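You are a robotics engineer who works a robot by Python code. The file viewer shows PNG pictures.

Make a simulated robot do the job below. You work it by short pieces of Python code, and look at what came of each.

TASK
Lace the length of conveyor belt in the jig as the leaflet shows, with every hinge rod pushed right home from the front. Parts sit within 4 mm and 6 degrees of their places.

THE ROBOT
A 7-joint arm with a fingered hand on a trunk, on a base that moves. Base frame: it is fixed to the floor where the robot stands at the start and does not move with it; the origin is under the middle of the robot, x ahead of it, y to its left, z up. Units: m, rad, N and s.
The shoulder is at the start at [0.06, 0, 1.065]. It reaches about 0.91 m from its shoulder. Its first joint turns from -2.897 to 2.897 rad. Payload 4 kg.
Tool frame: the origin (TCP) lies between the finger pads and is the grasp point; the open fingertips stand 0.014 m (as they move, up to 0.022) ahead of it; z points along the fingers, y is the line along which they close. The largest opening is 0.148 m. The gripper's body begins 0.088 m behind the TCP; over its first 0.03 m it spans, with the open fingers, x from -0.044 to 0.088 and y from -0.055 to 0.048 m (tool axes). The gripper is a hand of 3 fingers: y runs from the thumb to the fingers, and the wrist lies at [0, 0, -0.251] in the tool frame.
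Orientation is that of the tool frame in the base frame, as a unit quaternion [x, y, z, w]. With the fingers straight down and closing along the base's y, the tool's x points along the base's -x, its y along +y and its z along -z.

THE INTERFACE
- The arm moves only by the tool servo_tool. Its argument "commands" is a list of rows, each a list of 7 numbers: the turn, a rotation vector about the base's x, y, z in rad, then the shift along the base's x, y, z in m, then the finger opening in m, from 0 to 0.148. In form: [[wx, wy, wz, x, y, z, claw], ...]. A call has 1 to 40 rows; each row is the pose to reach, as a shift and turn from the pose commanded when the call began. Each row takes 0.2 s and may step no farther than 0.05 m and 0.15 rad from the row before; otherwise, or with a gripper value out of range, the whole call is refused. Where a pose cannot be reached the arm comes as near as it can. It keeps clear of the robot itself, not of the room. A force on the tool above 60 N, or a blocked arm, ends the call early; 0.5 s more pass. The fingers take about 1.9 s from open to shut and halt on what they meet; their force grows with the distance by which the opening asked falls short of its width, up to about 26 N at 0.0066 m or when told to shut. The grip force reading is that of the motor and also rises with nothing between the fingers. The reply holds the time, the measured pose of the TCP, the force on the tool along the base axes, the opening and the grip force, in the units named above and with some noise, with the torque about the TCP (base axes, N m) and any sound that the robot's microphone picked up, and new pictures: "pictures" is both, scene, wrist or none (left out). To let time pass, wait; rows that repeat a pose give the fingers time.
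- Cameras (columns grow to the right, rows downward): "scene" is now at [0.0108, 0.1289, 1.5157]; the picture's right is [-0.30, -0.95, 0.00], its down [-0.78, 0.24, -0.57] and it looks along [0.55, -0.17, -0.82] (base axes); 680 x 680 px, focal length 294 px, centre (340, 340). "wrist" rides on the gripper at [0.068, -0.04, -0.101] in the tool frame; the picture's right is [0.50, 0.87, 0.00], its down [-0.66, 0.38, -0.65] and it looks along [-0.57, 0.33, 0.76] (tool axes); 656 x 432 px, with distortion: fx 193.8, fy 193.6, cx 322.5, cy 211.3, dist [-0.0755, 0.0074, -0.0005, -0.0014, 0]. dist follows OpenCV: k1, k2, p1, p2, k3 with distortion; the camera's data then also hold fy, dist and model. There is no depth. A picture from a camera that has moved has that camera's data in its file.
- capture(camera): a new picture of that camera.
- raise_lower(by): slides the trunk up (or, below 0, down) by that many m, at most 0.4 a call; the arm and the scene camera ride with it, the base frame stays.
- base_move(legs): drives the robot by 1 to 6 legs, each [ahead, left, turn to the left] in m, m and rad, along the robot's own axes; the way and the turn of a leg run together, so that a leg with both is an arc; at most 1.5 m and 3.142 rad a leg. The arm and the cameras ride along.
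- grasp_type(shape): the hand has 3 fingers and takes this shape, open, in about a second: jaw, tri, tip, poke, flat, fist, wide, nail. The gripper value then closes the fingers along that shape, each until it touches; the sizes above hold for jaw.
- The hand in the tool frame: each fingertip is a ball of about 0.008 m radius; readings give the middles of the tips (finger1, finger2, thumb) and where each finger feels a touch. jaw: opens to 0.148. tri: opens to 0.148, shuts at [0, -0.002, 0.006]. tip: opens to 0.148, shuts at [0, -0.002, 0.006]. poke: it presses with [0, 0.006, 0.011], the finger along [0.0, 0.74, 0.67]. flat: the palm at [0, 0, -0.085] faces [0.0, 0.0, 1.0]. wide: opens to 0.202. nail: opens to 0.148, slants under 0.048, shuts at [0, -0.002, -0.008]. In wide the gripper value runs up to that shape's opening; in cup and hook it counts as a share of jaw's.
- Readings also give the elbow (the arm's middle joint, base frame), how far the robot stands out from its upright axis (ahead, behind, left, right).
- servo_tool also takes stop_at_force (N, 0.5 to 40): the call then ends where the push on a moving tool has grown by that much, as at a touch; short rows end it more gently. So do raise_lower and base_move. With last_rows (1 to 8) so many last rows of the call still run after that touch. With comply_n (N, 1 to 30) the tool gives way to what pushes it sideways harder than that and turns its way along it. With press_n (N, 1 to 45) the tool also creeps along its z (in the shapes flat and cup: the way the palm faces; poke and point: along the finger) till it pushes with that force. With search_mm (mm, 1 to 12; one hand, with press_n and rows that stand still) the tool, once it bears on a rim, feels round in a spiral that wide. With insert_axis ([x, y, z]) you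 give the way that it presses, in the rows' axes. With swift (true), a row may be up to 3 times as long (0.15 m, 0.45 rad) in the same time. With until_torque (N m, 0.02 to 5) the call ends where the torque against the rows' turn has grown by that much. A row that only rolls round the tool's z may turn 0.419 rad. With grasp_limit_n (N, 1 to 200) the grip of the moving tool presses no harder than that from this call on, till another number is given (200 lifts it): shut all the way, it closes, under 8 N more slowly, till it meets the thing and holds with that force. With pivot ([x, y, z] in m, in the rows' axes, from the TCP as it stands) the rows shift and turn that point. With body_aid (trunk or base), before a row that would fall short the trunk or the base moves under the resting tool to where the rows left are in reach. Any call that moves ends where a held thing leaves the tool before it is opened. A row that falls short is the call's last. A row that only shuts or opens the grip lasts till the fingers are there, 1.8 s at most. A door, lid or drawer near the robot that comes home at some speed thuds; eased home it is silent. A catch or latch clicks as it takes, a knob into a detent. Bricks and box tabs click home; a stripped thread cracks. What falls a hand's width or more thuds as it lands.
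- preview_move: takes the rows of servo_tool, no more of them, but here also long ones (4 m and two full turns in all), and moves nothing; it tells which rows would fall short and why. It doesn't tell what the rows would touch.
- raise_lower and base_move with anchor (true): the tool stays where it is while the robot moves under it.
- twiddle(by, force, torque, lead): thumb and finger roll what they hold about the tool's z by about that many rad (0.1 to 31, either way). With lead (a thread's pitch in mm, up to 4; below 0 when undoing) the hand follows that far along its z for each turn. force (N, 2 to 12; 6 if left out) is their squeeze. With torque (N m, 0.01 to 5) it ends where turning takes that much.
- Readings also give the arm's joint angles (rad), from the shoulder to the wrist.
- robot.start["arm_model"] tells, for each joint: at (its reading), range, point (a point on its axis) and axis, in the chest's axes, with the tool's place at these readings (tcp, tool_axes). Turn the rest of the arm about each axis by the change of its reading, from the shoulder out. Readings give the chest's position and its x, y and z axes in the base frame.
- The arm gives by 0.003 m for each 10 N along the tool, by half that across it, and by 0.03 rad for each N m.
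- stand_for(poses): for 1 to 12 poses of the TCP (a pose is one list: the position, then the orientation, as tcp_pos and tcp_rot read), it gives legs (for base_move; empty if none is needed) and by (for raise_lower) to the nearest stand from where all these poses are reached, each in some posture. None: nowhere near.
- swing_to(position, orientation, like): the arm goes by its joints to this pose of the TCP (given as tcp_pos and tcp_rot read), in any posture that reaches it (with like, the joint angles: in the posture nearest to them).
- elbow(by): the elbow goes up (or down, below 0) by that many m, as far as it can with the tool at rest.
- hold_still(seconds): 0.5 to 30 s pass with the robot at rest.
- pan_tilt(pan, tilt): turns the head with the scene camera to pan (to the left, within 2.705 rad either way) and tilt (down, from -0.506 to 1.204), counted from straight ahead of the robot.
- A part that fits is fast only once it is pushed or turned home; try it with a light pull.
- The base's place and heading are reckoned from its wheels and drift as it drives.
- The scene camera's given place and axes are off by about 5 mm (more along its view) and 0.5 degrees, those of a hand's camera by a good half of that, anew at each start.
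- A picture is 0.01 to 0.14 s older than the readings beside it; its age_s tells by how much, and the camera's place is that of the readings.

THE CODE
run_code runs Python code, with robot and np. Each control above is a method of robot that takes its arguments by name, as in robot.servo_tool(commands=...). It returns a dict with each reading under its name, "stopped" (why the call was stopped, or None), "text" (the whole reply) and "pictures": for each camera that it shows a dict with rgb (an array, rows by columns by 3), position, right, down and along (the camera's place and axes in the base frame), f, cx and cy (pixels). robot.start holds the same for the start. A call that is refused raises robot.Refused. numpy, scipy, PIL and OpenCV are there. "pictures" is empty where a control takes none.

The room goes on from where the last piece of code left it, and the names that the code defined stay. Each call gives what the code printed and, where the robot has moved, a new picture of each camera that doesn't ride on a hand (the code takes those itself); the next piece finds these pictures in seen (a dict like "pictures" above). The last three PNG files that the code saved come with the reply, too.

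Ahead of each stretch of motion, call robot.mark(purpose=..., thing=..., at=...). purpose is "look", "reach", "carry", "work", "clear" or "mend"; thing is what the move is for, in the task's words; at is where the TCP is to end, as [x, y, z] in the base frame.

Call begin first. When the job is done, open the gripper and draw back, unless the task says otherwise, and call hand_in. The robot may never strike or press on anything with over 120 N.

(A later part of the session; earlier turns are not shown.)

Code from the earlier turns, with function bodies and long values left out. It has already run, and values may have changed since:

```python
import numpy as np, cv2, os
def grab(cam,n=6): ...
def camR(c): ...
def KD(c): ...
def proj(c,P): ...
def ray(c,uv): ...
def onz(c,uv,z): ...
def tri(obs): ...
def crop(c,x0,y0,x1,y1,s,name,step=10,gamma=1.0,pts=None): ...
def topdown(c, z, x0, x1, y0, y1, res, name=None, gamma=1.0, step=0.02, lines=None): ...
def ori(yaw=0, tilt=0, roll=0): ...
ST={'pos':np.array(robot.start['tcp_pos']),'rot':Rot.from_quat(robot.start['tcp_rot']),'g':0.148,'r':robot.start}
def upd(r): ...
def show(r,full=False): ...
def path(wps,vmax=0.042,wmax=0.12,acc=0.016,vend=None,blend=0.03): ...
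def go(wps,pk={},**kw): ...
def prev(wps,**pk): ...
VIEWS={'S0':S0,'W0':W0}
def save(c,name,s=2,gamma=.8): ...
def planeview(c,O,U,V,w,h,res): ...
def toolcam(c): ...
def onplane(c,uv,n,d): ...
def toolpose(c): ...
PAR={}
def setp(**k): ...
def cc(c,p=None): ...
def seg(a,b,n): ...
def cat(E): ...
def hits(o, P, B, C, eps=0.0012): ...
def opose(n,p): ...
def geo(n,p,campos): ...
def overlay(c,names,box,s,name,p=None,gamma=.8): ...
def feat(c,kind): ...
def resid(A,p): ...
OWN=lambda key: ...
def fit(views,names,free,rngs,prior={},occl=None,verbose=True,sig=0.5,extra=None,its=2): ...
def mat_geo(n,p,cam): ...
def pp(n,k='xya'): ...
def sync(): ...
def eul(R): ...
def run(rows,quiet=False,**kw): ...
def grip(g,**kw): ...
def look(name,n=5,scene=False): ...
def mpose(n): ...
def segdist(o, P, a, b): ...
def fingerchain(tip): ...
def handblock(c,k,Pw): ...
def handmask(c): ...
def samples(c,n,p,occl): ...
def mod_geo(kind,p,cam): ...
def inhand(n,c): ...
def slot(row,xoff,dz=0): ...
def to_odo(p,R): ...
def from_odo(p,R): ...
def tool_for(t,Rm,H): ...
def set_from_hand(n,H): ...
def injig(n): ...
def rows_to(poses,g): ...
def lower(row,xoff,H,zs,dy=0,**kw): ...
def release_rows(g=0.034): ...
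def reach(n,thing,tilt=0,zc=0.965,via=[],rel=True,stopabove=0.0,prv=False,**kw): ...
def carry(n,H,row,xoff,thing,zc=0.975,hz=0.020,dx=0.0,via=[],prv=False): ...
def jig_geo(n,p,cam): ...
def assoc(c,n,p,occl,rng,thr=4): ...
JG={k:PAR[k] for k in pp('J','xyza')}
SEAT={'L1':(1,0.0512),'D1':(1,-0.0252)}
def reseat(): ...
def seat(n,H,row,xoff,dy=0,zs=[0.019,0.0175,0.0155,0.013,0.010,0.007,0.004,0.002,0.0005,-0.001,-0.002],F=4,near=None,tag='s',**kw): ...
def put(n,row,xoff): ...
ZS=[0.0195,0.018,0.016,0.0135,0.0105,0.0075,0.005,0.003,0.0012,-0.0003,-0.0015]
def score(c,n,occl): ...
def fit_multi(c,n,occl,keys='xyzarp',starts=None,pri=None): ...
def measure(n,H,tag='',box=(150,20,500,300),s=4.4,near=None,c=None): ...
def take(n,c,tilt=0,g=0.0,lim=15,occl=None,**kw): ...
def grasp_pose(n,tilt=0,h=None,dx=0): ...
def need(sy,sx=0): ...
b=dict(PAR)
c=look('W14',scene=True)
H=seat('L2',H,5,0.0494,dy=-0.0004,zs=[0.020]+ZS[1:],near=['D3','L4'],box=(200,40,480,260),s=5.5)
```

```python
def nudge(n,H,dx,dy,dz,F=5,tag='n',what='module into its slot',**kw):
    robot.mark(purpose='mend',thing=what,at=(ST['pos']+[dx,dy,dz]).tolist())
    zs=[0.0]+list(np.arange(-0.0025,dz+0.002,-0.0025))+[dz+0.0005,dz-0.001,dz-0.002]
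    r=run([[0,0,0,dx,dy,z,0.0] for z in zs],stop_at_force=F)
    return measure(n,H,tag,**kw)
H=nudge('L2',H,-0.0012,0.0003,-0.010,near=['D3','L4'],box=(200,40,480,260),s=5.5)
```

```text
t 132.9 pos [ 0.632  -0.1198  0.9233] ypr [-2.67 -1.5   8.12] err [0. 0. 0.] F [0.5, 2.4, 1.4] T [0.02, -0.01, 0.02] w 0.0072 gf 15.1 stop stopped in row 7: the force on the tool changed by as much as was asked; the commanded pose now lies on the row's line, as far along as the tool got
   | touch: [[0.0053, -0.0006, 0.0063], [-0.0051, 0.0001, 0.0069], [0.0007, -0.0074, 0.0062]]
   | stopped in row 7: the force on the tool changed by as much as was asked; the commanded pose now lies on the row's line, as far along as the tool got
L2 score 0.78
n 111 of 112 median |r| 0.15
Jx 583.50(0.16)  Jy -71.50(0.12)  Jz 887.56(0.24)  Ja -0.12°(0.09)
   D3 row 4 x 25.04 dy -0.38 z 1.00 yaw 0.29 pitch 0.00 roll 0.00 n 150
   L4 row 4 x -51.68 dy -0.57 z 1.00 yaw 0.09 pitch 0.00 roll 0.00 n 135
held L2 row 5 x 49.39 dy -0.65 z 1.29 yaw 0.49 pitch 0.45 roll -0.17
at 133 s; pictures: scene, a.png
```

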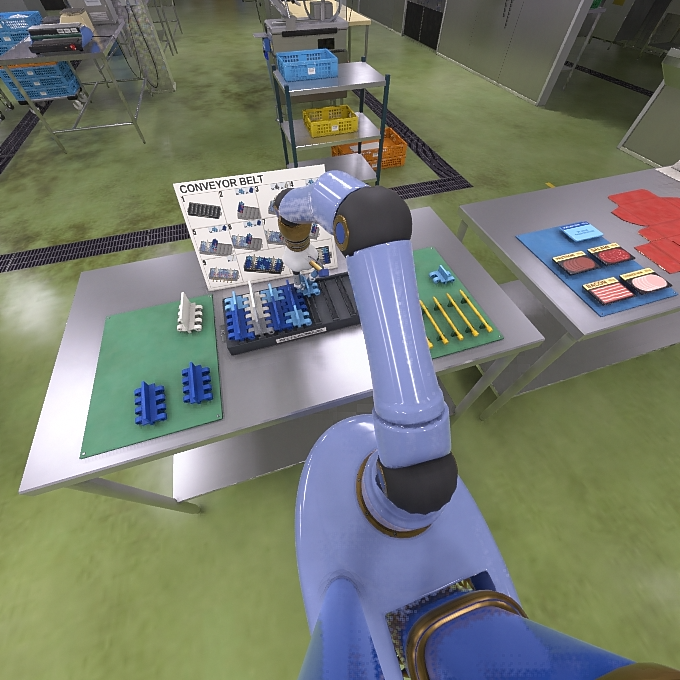

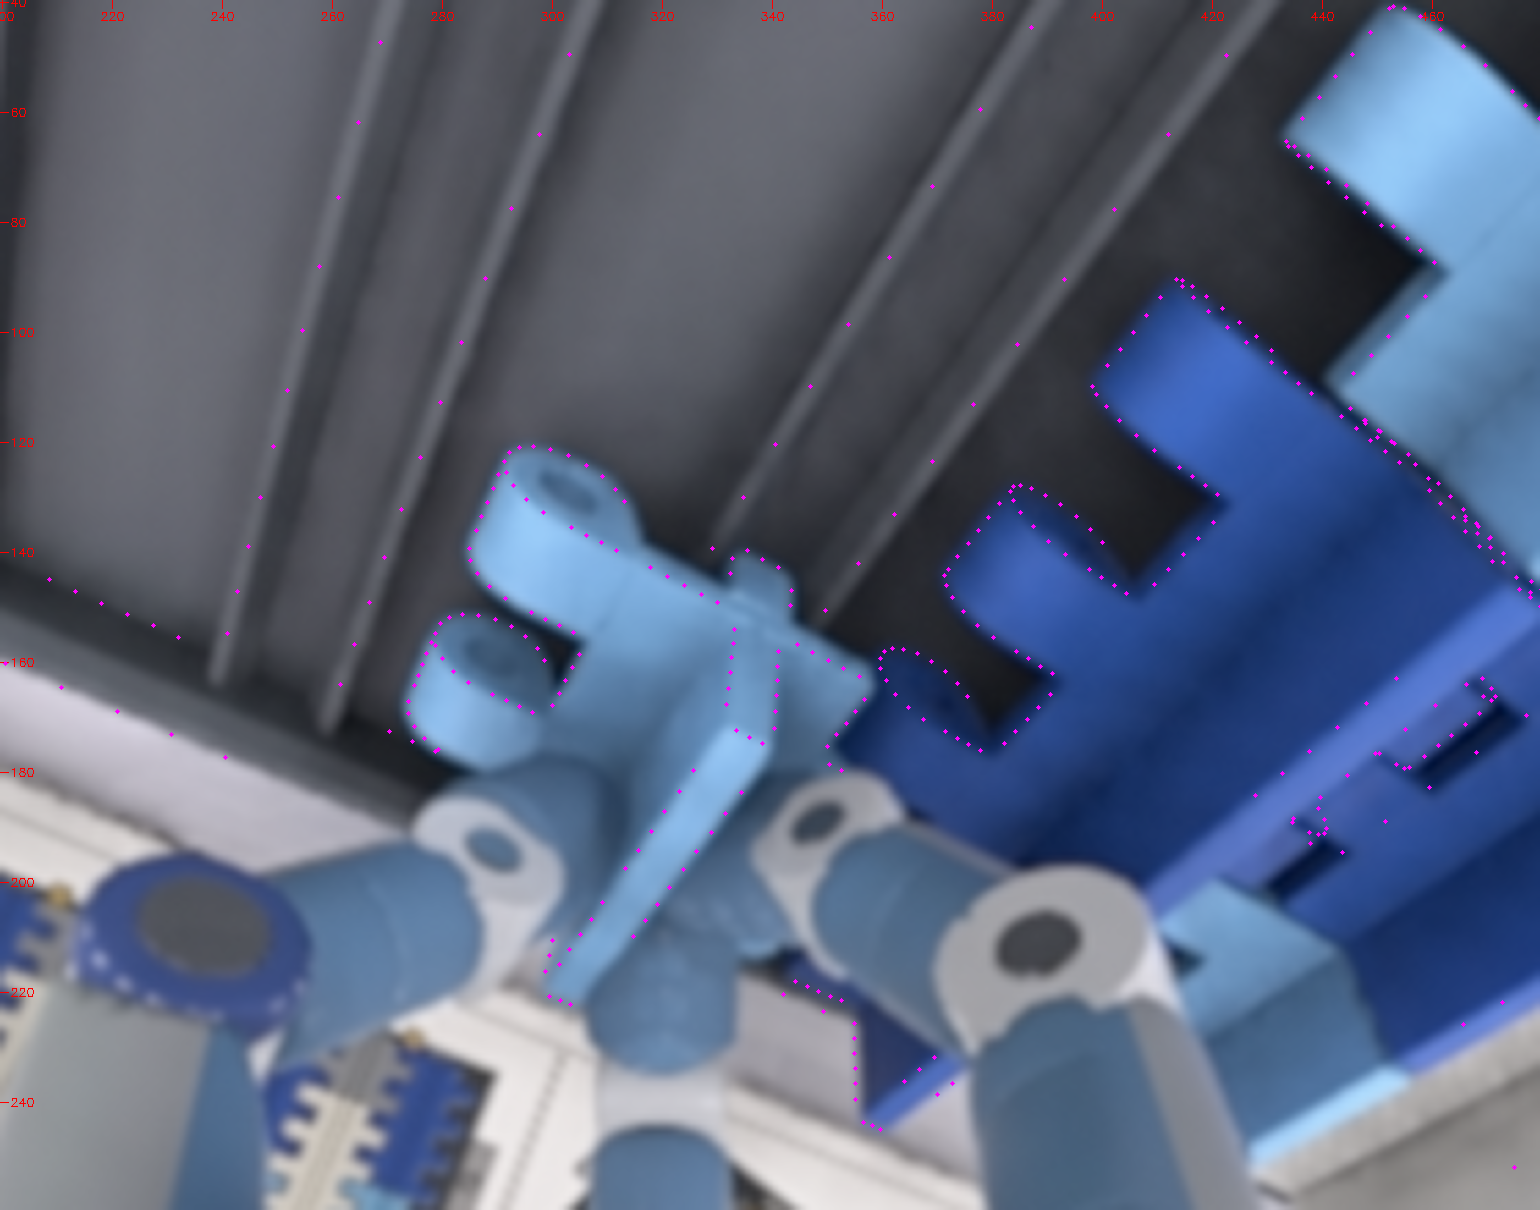

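```python
SEAT['L2']=(5,0.0495); SEAT['D3']=(4,0.0250); PAR.update(JG); reseat()
PAR['D4x']+=0.001; PAR['D4y']-=0.001
reach('D4','',tilt=0,zc=0.985,prv=True)
r=reach('D4','long dark-blue module for row 5',tilt=0,zc=0.985,h=0.015)
c=look('W15',scene=True)
H=take('D4',c,tilt=0)
PAR.update(JG)
r=carry('D4',H,5,-0.0263,'long dark-blue module to the front of row 5',zc=1.005,hz=0.022,dx=-0.002)
H=measure('D4',H,near=['D3','L4','L2'],box=(150,20,550,300),s=3.9)
```

```text
20 every row is in reach
fingertips at the last pose, as now bent (base frame): [[0.403, 0.323, 0.887], [0.415, 0.324, 0.887], [0.411, 0.307, 0.885]]
t 138.7 pos [0.4101 0.3189 0.8911] ypr [ 6.48 -0.01  0.02] err [ 1.1 -1.3 -0.2] F [-0.6, -1.2, 0.1] T [0.01, 0.04, 0.01] w 0.0386 gf 0.0 stop None
miss [ 1.1 -1.3 -0.2] [-0.09 -0.01  0.02]
D4 score 0.80
moved [1.36, 1.02, 0.0] -0.3634183750408228
corr [ 0.3  2.3 -0.8] [-0.27  0.01 -0.02]
t 140.6 pos [0.4106 0.3227 0.8913] ypr [6.55 0.09 0.03] err [1.2 0.3 0.8] F [-0.5, 0.4, -0.1] T [-0.04, -0.05, 0.01] w 0.0079 gf 7.9 stop None
   | touch: [[0.0075, -0.0013, 0.0068], -, [0.0, -0.0078, 0.0054]]
t 141.1 pos [0.4106 0.3226 0.8911] ypr [6.55 0.08 0.03] err [1.2 0.2 0.6] F [0.7, 1.1, 0.9] T [-0.01, -0.05, 0.01] w 0.0083 gf 15.2 stop None
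   | mean force: [0.09, 0.07, -0.06]
   | touch: [[0.002, 0.0006, 0.0058], -, [-0.0008, -0.0076, 0.0048]]
[[0.0052, 0.004, 0.0045], [-0.0059, 0.0048, 0.0038], [-0.0004, -0.0127, 0.0051]]
D4 score 0.77
H [-0.0005 -0.0033  0.0354] [ 0.7637 -0.6632  1.1297]
t 145.5 pos [ 0.5542 -0.1185  0.9454] ypr [-0.62 -1.22 -0.93] err [ 1.6 -0.2  0.9] F [-0.5, -0.3, -1.9] T [0.0, 0.03, 0.0] w 0.0077 gf 14.8 stop None
   | touch: [-, -, [0.0004, -0.0078, 0.005]]
D4 score 0.72
n 172 of 178 median |r| 0.16
Jx 582.54(0.16)  Jy -70.28(0.21)  Jz 887.71(0.40)  Ja 0.10°(0.08)
   D3 row 4 x 25.61 dy -0.32 z 1.00 yaw -0.02 pitch 0.00 roll 0.00 n 63
   L4 row 4 x -51.53 dy -0.47 z 1.00 yaw -0.02 pitch 0.00 roll 0.00 n 75
   L2 row 5 x 49.88 dy -0.26 z 1.00 yaw 0.01 pitch 0.00 roll 0.00 n 55
held D4 row 5 x -27.11 dy -0.74 z 22.76 yaw 0.18 pitch -0.73 roll 0.58
at 145 s; pictures: scene, b.png, a.png
```

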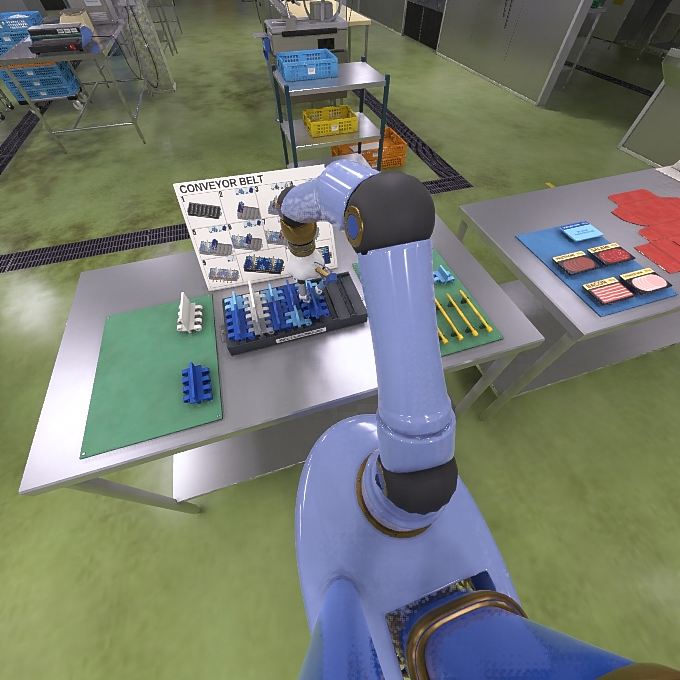

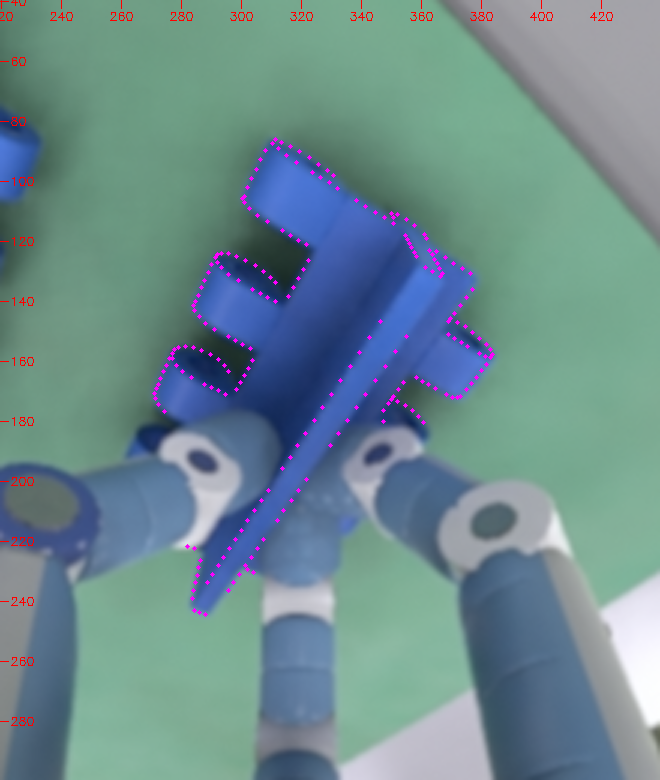

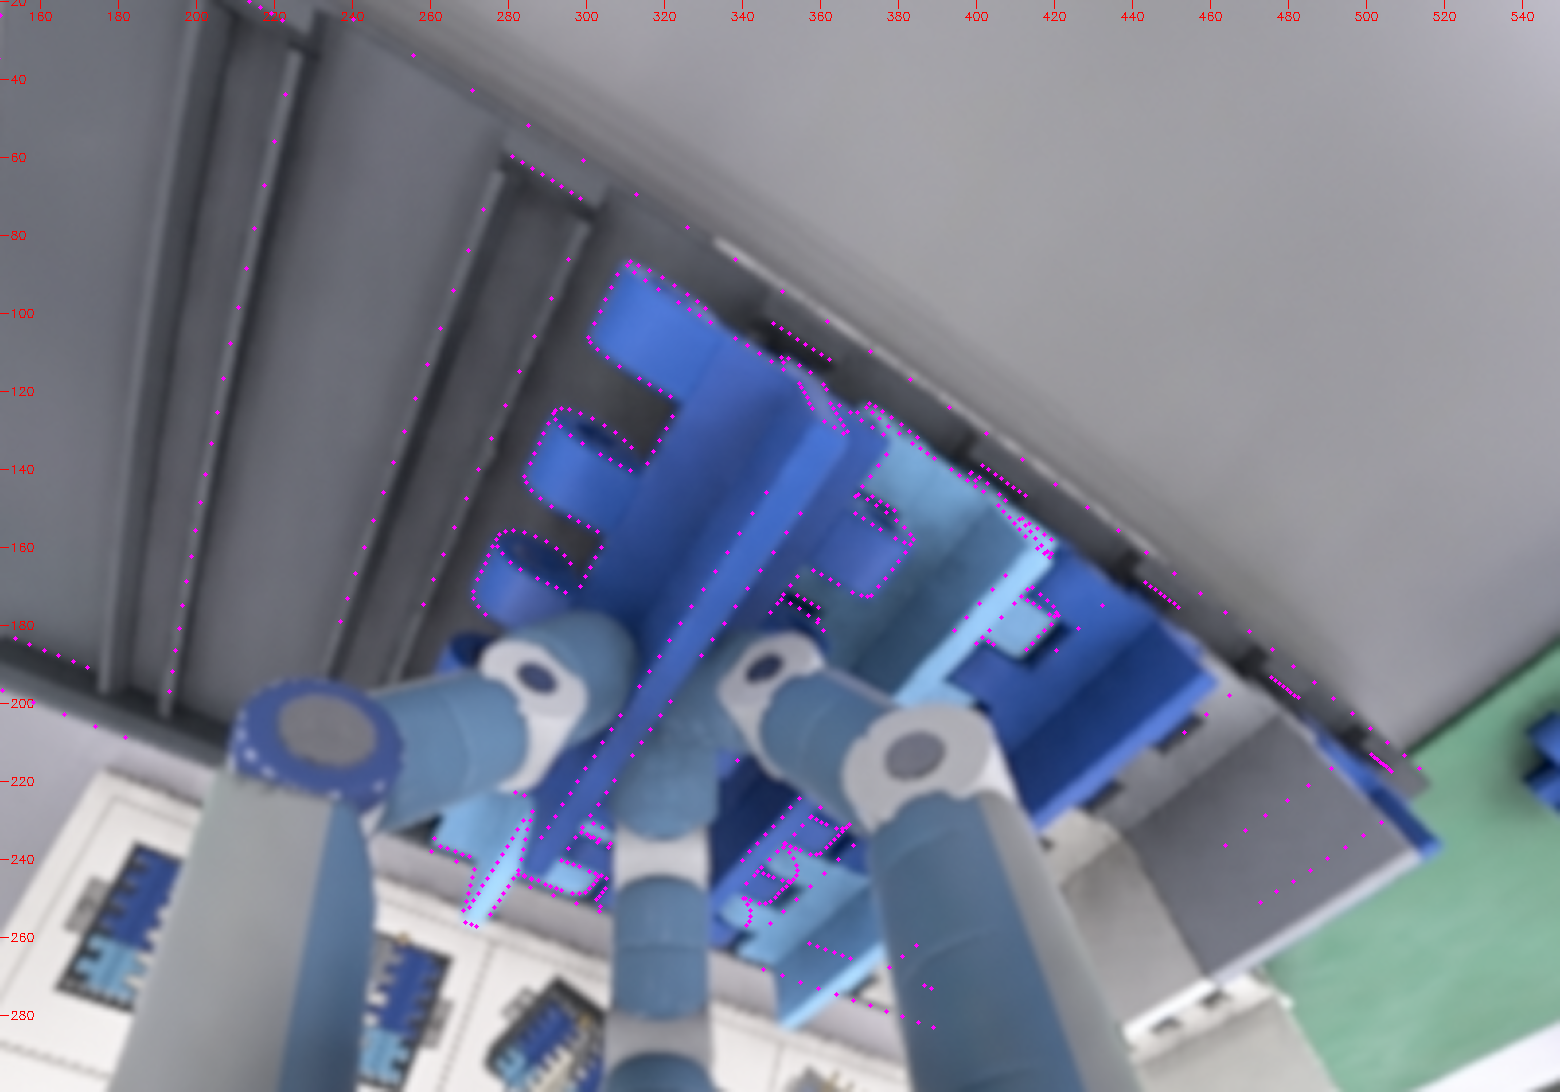

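```python
H=seat('D4',H,5,-0.0260,dy=-0.0003,zs=[0.020]+ZS[1:],near=['D3','L4','L2'],box=(200,40,480,280),s=5.5)
```

```text
t 148.0 pos [ 0.5547 -0.1176  0.9244] ypr [-1.15 -1.4  -1.46] err [0. 0. 0.] F [2.9, -0.4, -0.4] T [-0.04, 0.0, 0.01] w 0.0078 gf 15.0 stop stopped in row 10: the force on the tool changed by as much as was asked; the commanded pose now lies on the row's line, as far along as the tool got
   | touch: [-, -, [-0.0001, -0.0076, 0.0041]]
   | stopped in row 10: the force on the tool changed by as much as was asked; the commanded pose now lies on the row's line, as far along as the tool got
D4 score 0.74
n 155 of 174 median |r| 0.19
Jx 582.19(0.14)  Jy -70.95(0.21)  Jz 886.83(0.44)  Ja 0.04°(0.07)
   D3 row 4 x 25.35 dy -0.28 z 1.00 yaw -0.11 pitch 0.00 roll 0.00 n 63
   L4 row 4 x -51.65 dy 0.02 z 1.00 yaw -0.04 pitch 0.00 roll 0.00 n 62
   L2 row 5 x 49.78 dy -0.68 z 1.00 yaw 0.03 pitch 0.00 roll 0.00 n 90
held D4 row 5 x -26.77 dy 0.55 z 2.81 yaw -0.81 pitch 1.25 roll 0.06
at 148 s; pictures: scene, a.png
```

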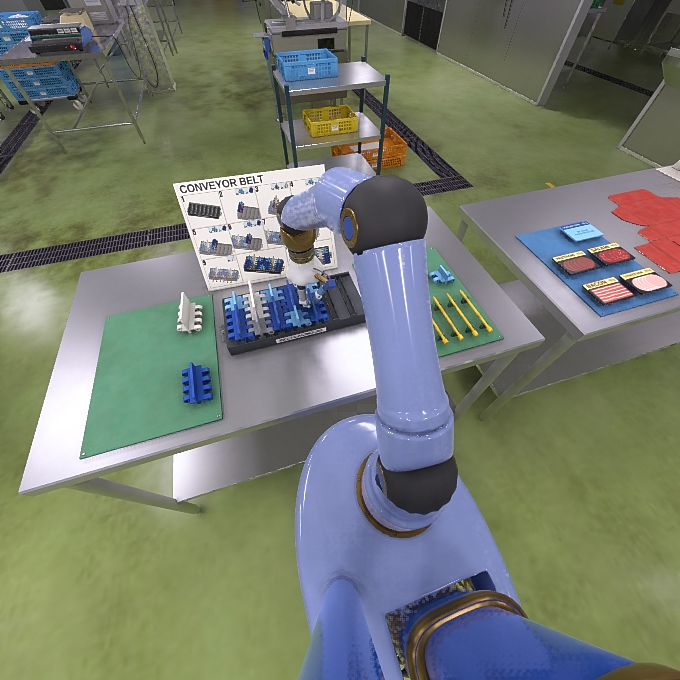

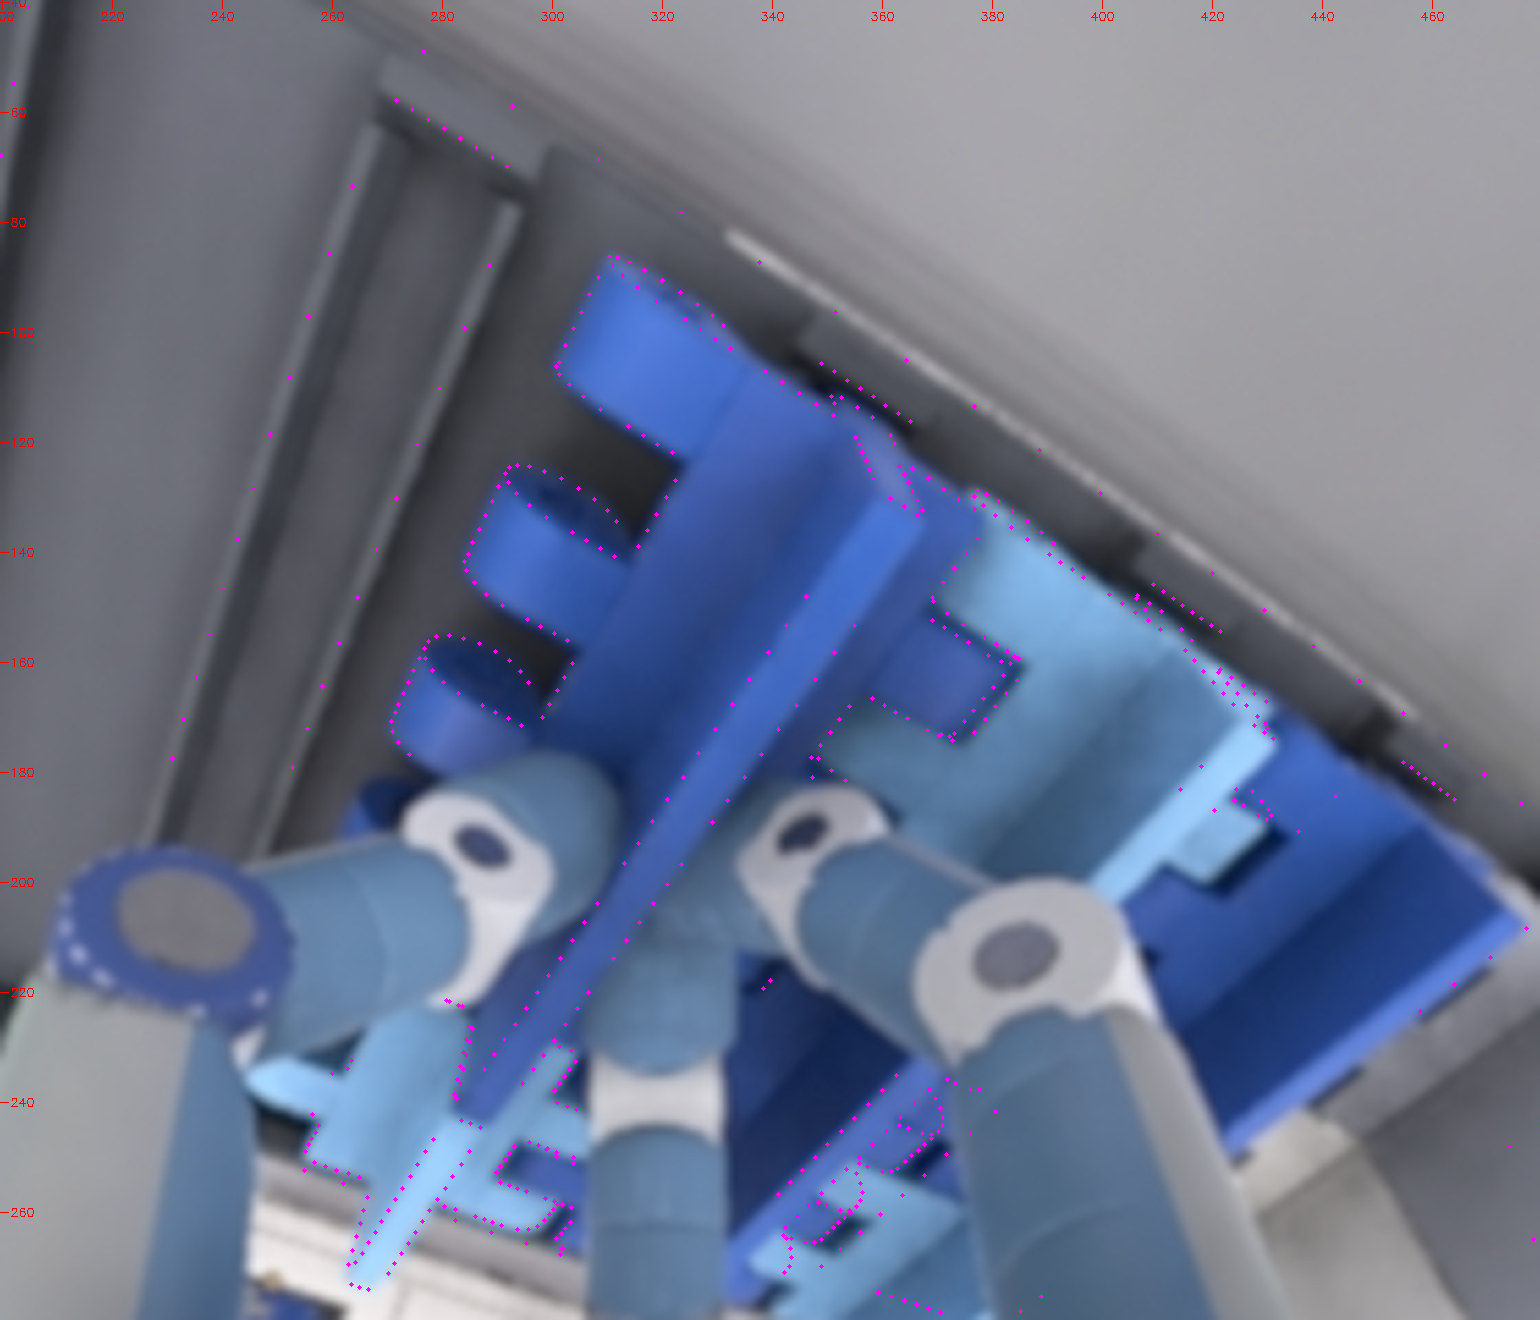

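```python
robot.mark(purpose='carry',thing='long dark-blue module into row 5',at=(ST['pos']+[0.0009,-0.0009,-0.002]).tolist())
r=run([[0,0,0.008,0.0009,-0.0009,z,0.0] for z in (0,-0.0012,-0.0024,-0.0036)],stop_at_force=7)
H=measure('D4',H,'t',near=['D3','L4','L2'],box=(200,40,480,280),s=5.5)
```

```text
t 149.6 pos [ 0.5554 -0.1195  0.9236] ypr [-0.67 -1.46 -1.43] err [0. 0. 0.] F [0.1, 1.5, 1.1] T [-0.01, 0.03, 0.03] w 0.0079 gf 15.5 stop stopped in row 4: the force on the tool changed by as much as was asked; the commanded pose now lies on the row's line, as far along as the tool got
   | touch: [-, -, [0.0002, -0.0079, 0.0046]]
   | stopped in row 4: the force on the tool changed by as much as was asked; the commanded pose now lies on the row's line, as far along as the tool got
D4 score 0.71
n 160 of 173 median |r| 0.20
Jx 582.86(0.14)  Jy -71.66(0.21)  Jz 888.00(0.41)  Ja 0.04°(0.07)
   D3 row 4 x 25.75 dy -0.04 z 1.00 yaw -0.03 pitch 0.00 roll 0.00 n 56
   L4 row 4 x -51.56 dy 0.07 z 1.00 yaw 0.04 pitch 0.00 roll 0.00 n 64
   L2 row 5 x 50.46 dy -0.47 z 1.00 yaw -0.04 pitch 0.00 roll 0.00 n 100
held D4 row 5 x -26.45 dy -0.64 z 1.47 yaw 0.06 pitch -0.11 roll 0.15
at 150 s; pictures: scene, a.png
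```

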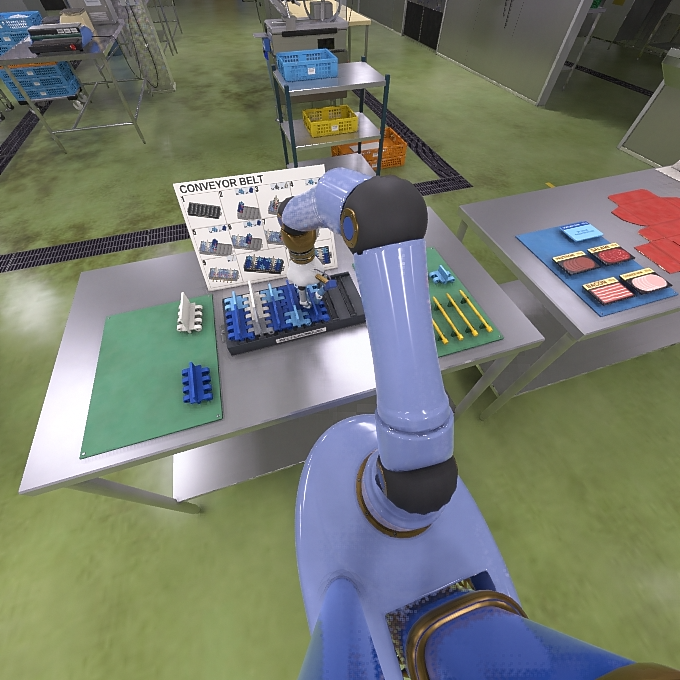

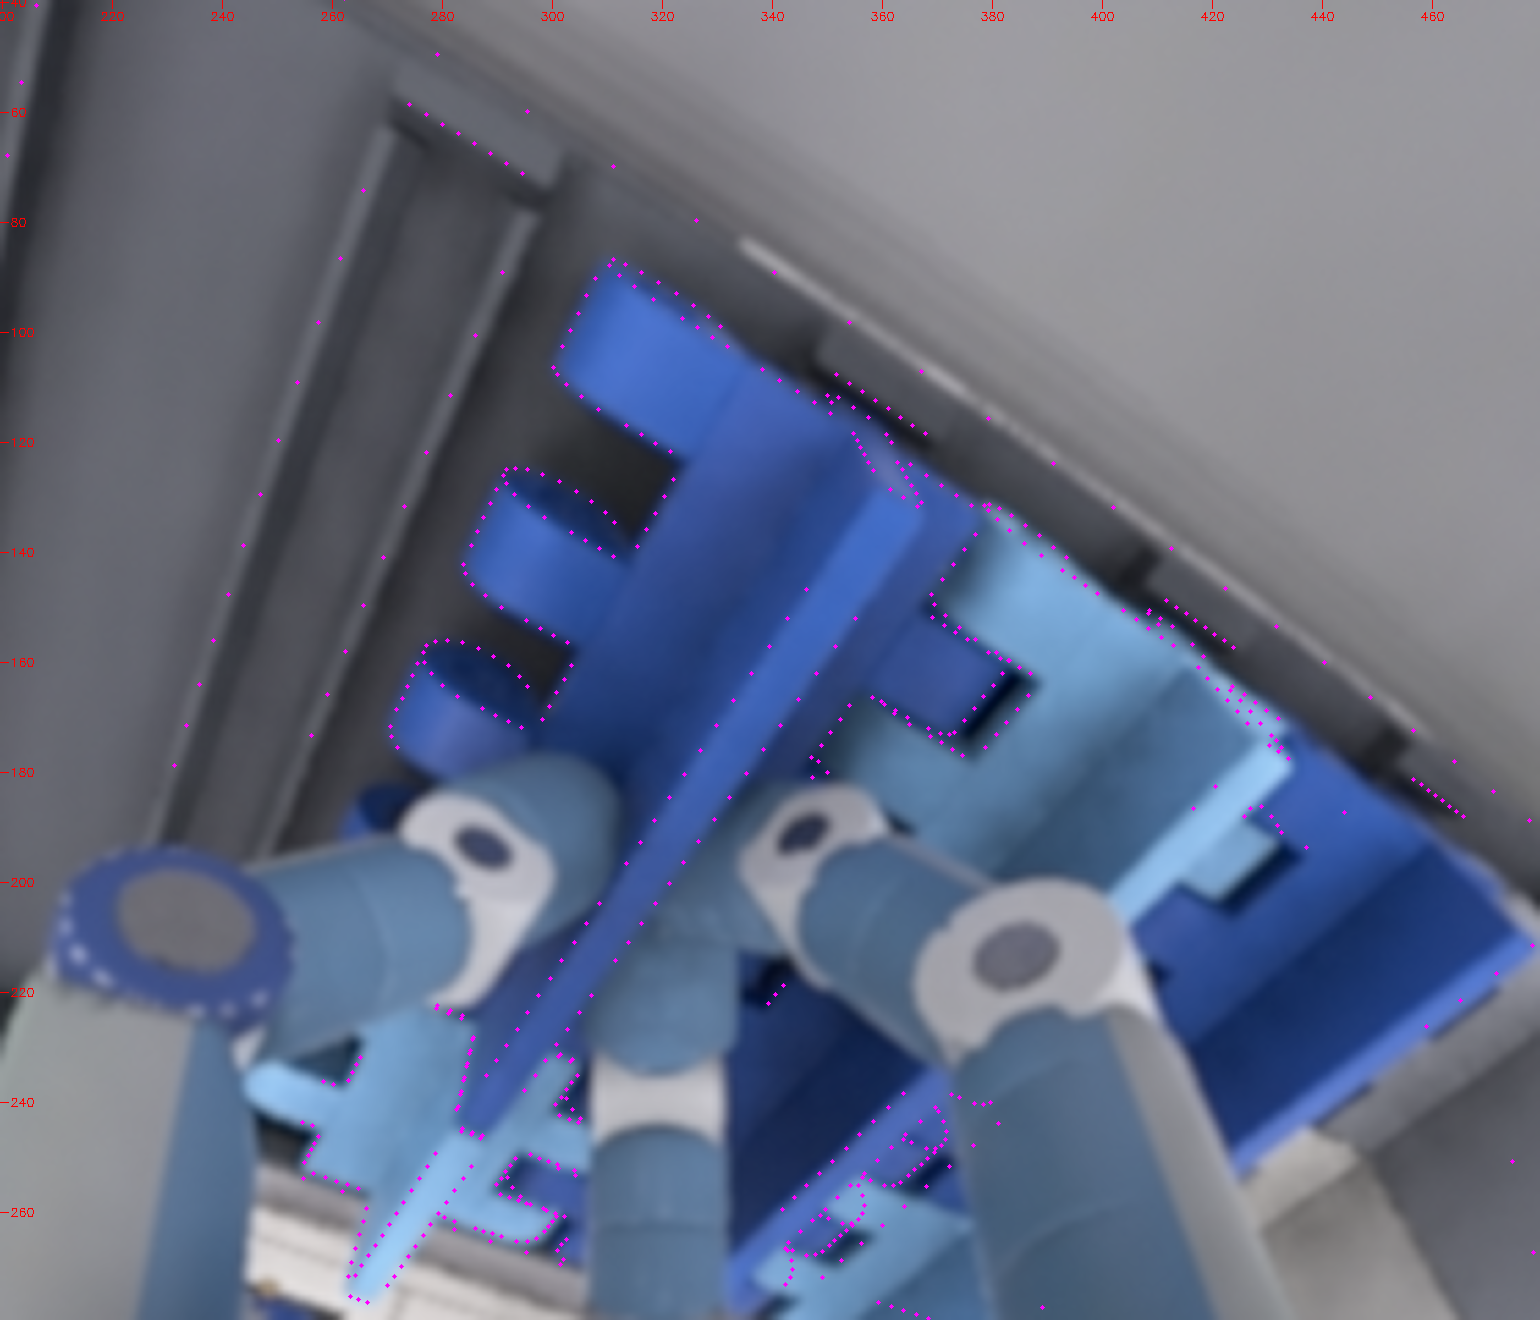

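```python
SEAT['D4']=(5,-0.0264); SEAT['L2']=(5,0.0498); PAR.update(JG); reseat()
b=dict(PAR); fit([VIEWS['W9']],['W2'],pp('W2','xyza'),[4,3,2,1.5],occl=['W2'],verbose=False,prior={'W2z':(0.002,0.001)}); print([round(float(PAR[k]-b[k])*1e3,1) for k in pp('W2','xyza')])
reach('W2','',tilt=27,zc=0.997,prv=True)
r=reach('W2','long white module for row 6',tilt=27,zc=0.997)
c=look('W16',scene=True)
H=take('W2',c,tilt=27)
PAR.update(JG)
carry('W2',H,6,0.0240,'',zc=1.03,hz=0.023,prv=True)
```

```text
[1.6, -0.9, 1.0, -10.0]
16 every row is in reach
fingertips at the last pose, as now bent (base frame): [[0.655, 0.231, 0.905], [0.663, 0.23, 0.911], [0.657, 0.213, 0.907]]
t 154.7 pos [0.6559 0.2278 0.9106] ypr [-3.93 -0.23 26.72] err [ 0.2  1.6 -1.1] F [-0.2, 0.5, 0.5] T [-0.01, -0.02, 0.0] w 0.04 gf 0.1 stop None
miss [ 0.2  1.6 -1.1] [-0.13 -0.23 -0.28]
W2 score 0.76
moved [0.24, -1.08, 1.23] 0.2813451970855174
corr [ 0.  -2.7  2.3] [0.41 0.23 0.28]
t 156.6 pos [0.6555 0.2245 0.9123] ypr [-3.61 -0.   27.09] err [-0.2  1.1 -1.6] F [0.6, -0.1, -0.6] T [-0.03, 0.0, -0.01] w 0.005 gf 15.4 stop None
   | touch: [[0.0034, 0.0015, 0.0063], [-0.0035, 0.0014, 0.0054], [0.0001, -0.0063, 0.0062]]
[[0.0055, 0.0048, 0.005], [-0.006, 0.0053, 0.0058], [0.0001, -0.0126, 0.0064]]
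W2 score 0.80
H [ 0.0221 -0.0038  0.0504] [ 0.1335 -0.0408  0.1424]
19 every row is in reach
fingertips at the last pose, as now bent (base frame): [[0.6, -0.165, 0.96], [0.611, -0.165, 0.965], [0.606, -0.182, 0.962]]
at 157 s; pictures: scene, b.png
```

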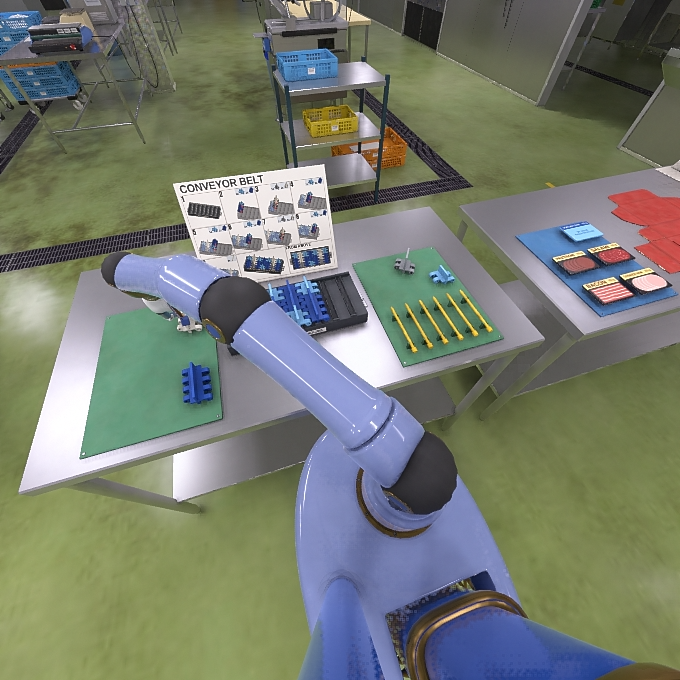

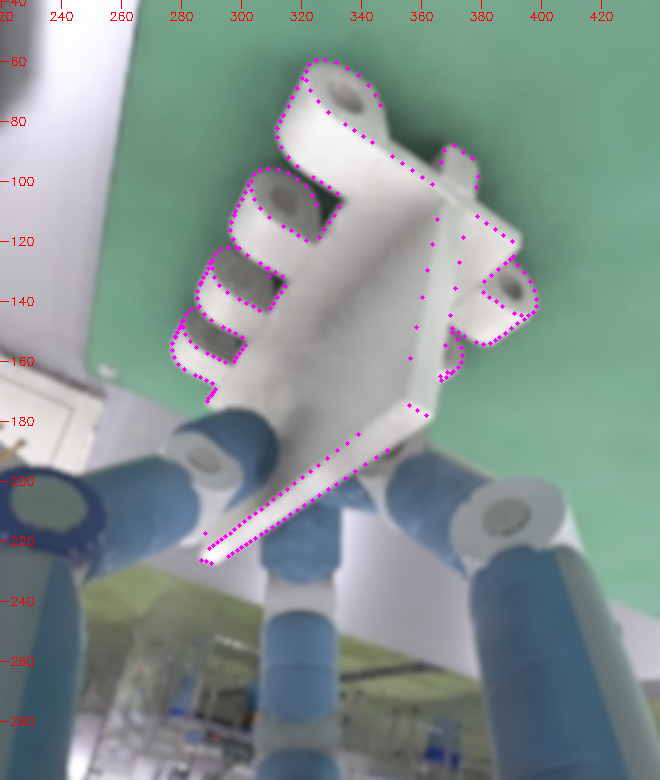

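```python
r=carry('W2',H,6,0.0240,'long white module to the back of row 6',zc=1.026,hz=0.023)
H=measure('W2',H,near=['D4','L2'],box=(150,0,550,280),s=3.9)
```

```text
t 160.8 pos [ 0.6034 -0.1687  0.9657] ypr [ 0.1  -0.21 26.97] err [ 0.1  1.4 -1.6] F [0.3, 0.1, -0.3] T [-0.02, 0.0, 0.01] w 0.0037 gf 14.8 stop None
   | touch: [[0.0037, 0.0003, 0.0064], [-0.004, 0.0005, 0.0059], [0.0001, -0.0078, 0.0052]]
W2 score 0.78
n 140 of 169 median |r| 0.56
Jx 582.60(0.13)  Jy -70.89(0.20)  Jz 888.98(0.54)  Ja 0.09°(0.09)
   D4 row 5 x -26.37 dy 0.43 z 1.00 yaw 0.43 pitch 0.00 roll 0.00 n 223
   L2 row 5 x 50.66 dy -0.05 z 1.00 yaw -0.00 pitch 0.00 roll 0.00 n 10
held W2 row 6 x 25.86 dy 1.91 z 22.05 yaw 0.74 pitch -0.82 roll 2.87
at 161 s; pictures: scene, a.png
```

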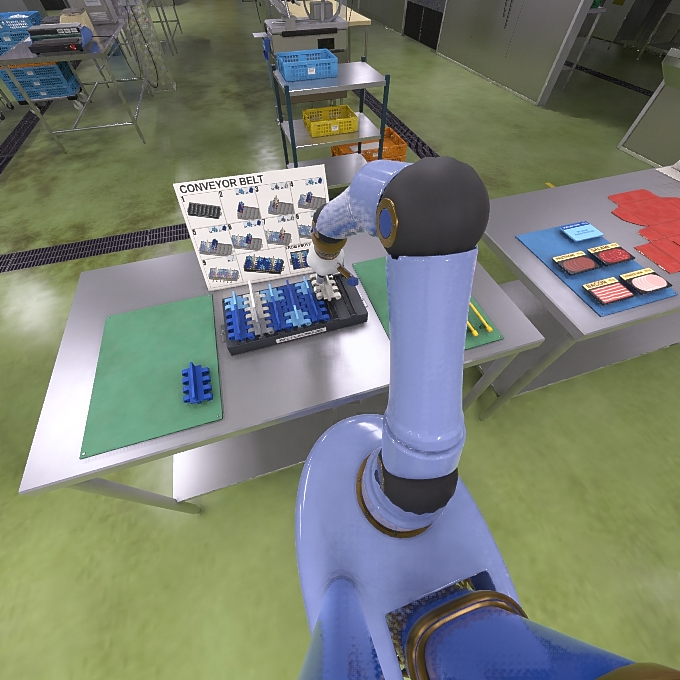

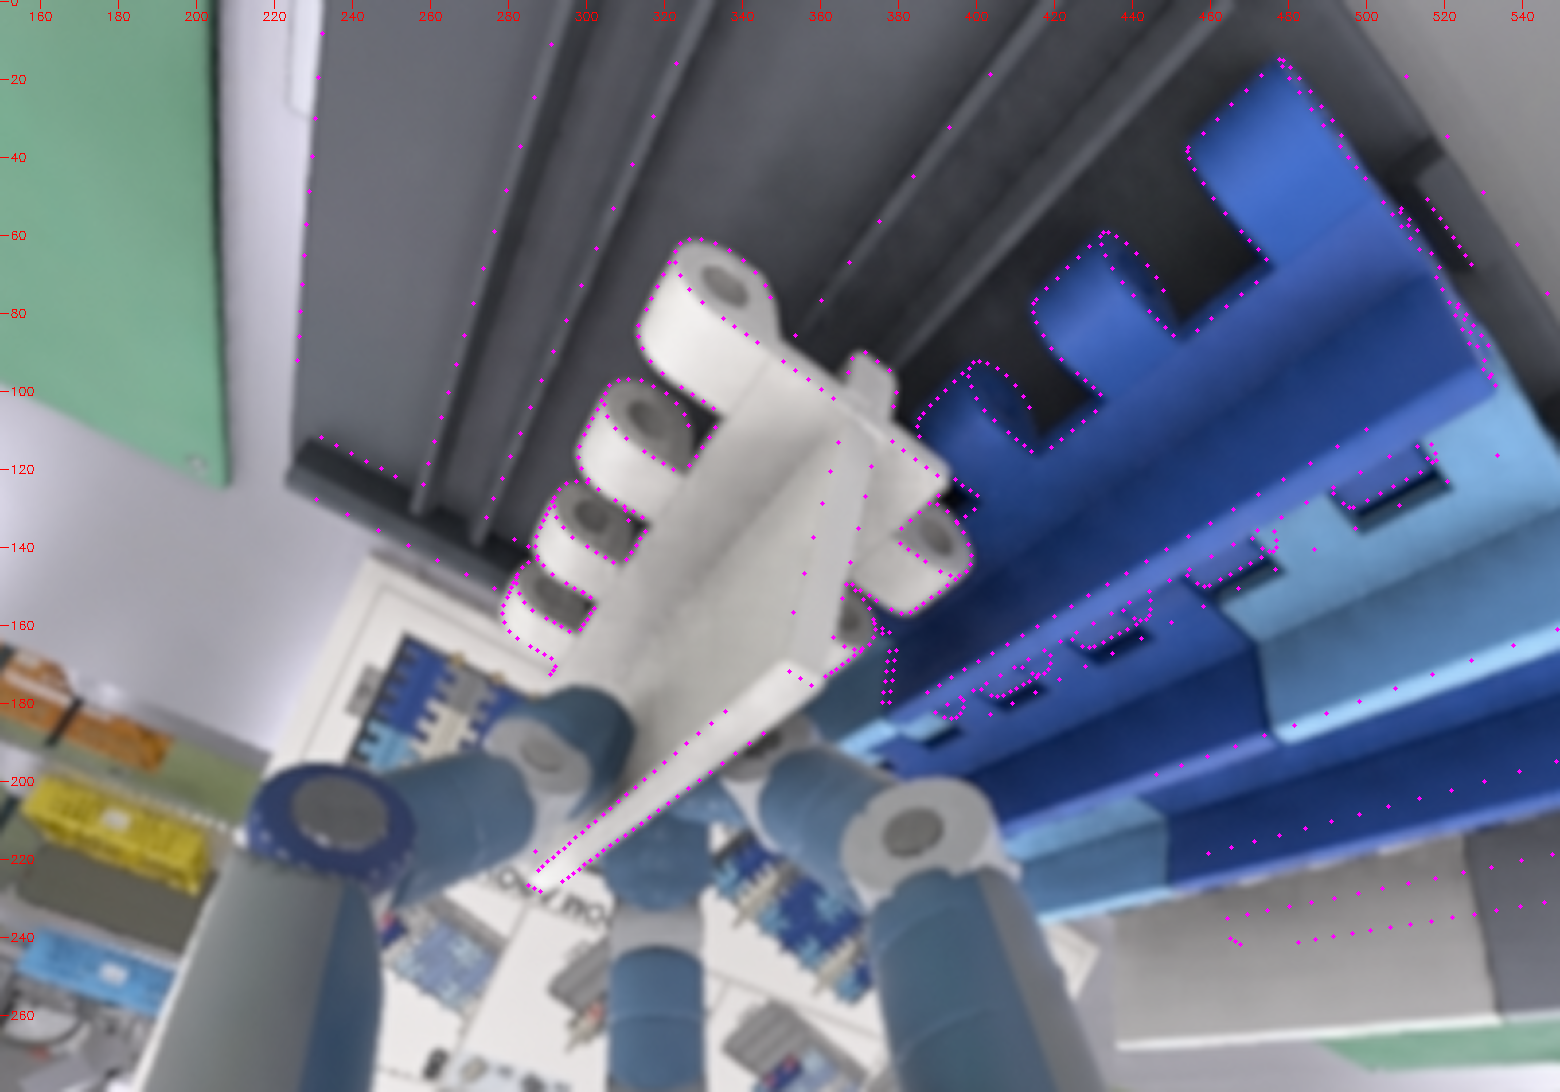

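```python
def measure(n,H,tag='',box=(150,20,500,300),s=4.4,near=None,c=None):
    c=c or look('H'+n+tag); PAR.update(JG); reseat(); set_from_hand(n,H)
    occ=['J',n]+[m for m in SEAT if m!=n]
    fit_multi(c,n,[n]+[m for m in occ if m!=n and abs(PAR[m+'y']-PAR[n+'y'])<0.06]); H2=inhand(n,c)
    pri={'Ja':(JG['Ja'],0.003),'Jx':(JG['Jx'],0.001),'Jy':(JG['Jy'],0.001),'Jz':(JG['Jz'],0.001)}
    fit([c],['J'],pp('J','xyza'),[4,3,2,1.5],occl=occ,prior=pri); reseat()
    for m in near or []:
        A=fit([c],[m],pp(m,'xya'),[3,2,1.5],occl=occ,verbose=False,prior={m+'a':(PAR[m+'a'],0.01),m+'x':(PAR[m+'x'],0.002),m+'y':(PAR[m+'y'],0.001)}); print('  ',m,injig(m),'n',len(A[0]['idx']) if A else 0)
    print('held',n,injig(n))
    pts=[]
    for m in ['J',n]+list(near or []):
        uv,nr,vis=samples(c,m,PAR,occ); pts+=list(uv[vis])
    crop(c,*box,s,'a.png',pts=pts,gamma=.8,step=20)
    return H2
H=measure('W2',H,near=['D4','L2'],c=VIEWS['HW2'])
dD=(opose('J',PAR)[1].T@(opose('D4',PAR)[0]-opose('J',PAR)[0]))[0]+0.0254; print(dD)
H=seat('W2',H,6,0.0254+dD+0.0001,dy=-0.0002,zs=[0.020]+ZS[1:],near=['D4','L2'],box=(200,0,550,260),s=4.4)
```

```text
W2 score 0.78
n 125 of 127 median |r| 0.51
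Jx 582.60(0.13)  Jy -70.86(0.20)  Jz 889.21(0.57)  Ja 0.08°(0.09)
   D4 row 5 x -26.41 dy 0.21 z 1.00 yaw 0.42 pitch 0.00 roll 0.00 n 225
   L2 row 5 x 50.58 dy -0.09 z 1.00 yaw 0.01 pitch 0.00 roll 0.00 n 10
held W2 row 6 x 25.81 dy 1.91 z 21.94 yaw 0.78 pitch -0.87 roll 2.97
-0.001011566845726005
t 163.4 pos [ 0.6023 -0.1685  0.9458] ypr [-0.75 -2.79 26.2 ] err [0. 0. 0.] F [0.3, -0.7, 1.5] T [0.04, -0.02, 0.0] w 0.0043 gf 15.8 stop stopped in row 10: the force on the tool changed by as much as was asked; the commanded pose now lies on the row's line, as far along as the tool got
   | touch: [[0.0032, -0.0015, 0.0063], [-0.0038, -0.0008, 0.0075], [0.0005, -0.0086, 0.0067]]
   | stopped in row 10: the force on the tool changed by as much as was asked; the commanded pose now lies on the row's line, as far along as the tool got
W2 score 0.80
n 125 of 133 median |r| 0.48
Jx 582.43(0.15)  Jy -71.27(0.18)  Jz 889.40(0.48)  Ja 0.03°(0.08)
   D4 row 5 x -26.73 dy 0.13 z 1.00 yaw 0.29 pitch 0.00 roll 0.00 n 195
   L2 row 5 x 50.21 dy 0.25 z 1.00 yaw 0.02 pitch 0.00 roll 0.00 n 14
held W2 row 6 x 24.46 dy -0.61 z 1.98 yaw -0.04 pitch -0.19 roll 0.03
at 163 s; pictures: scene, a.png
```

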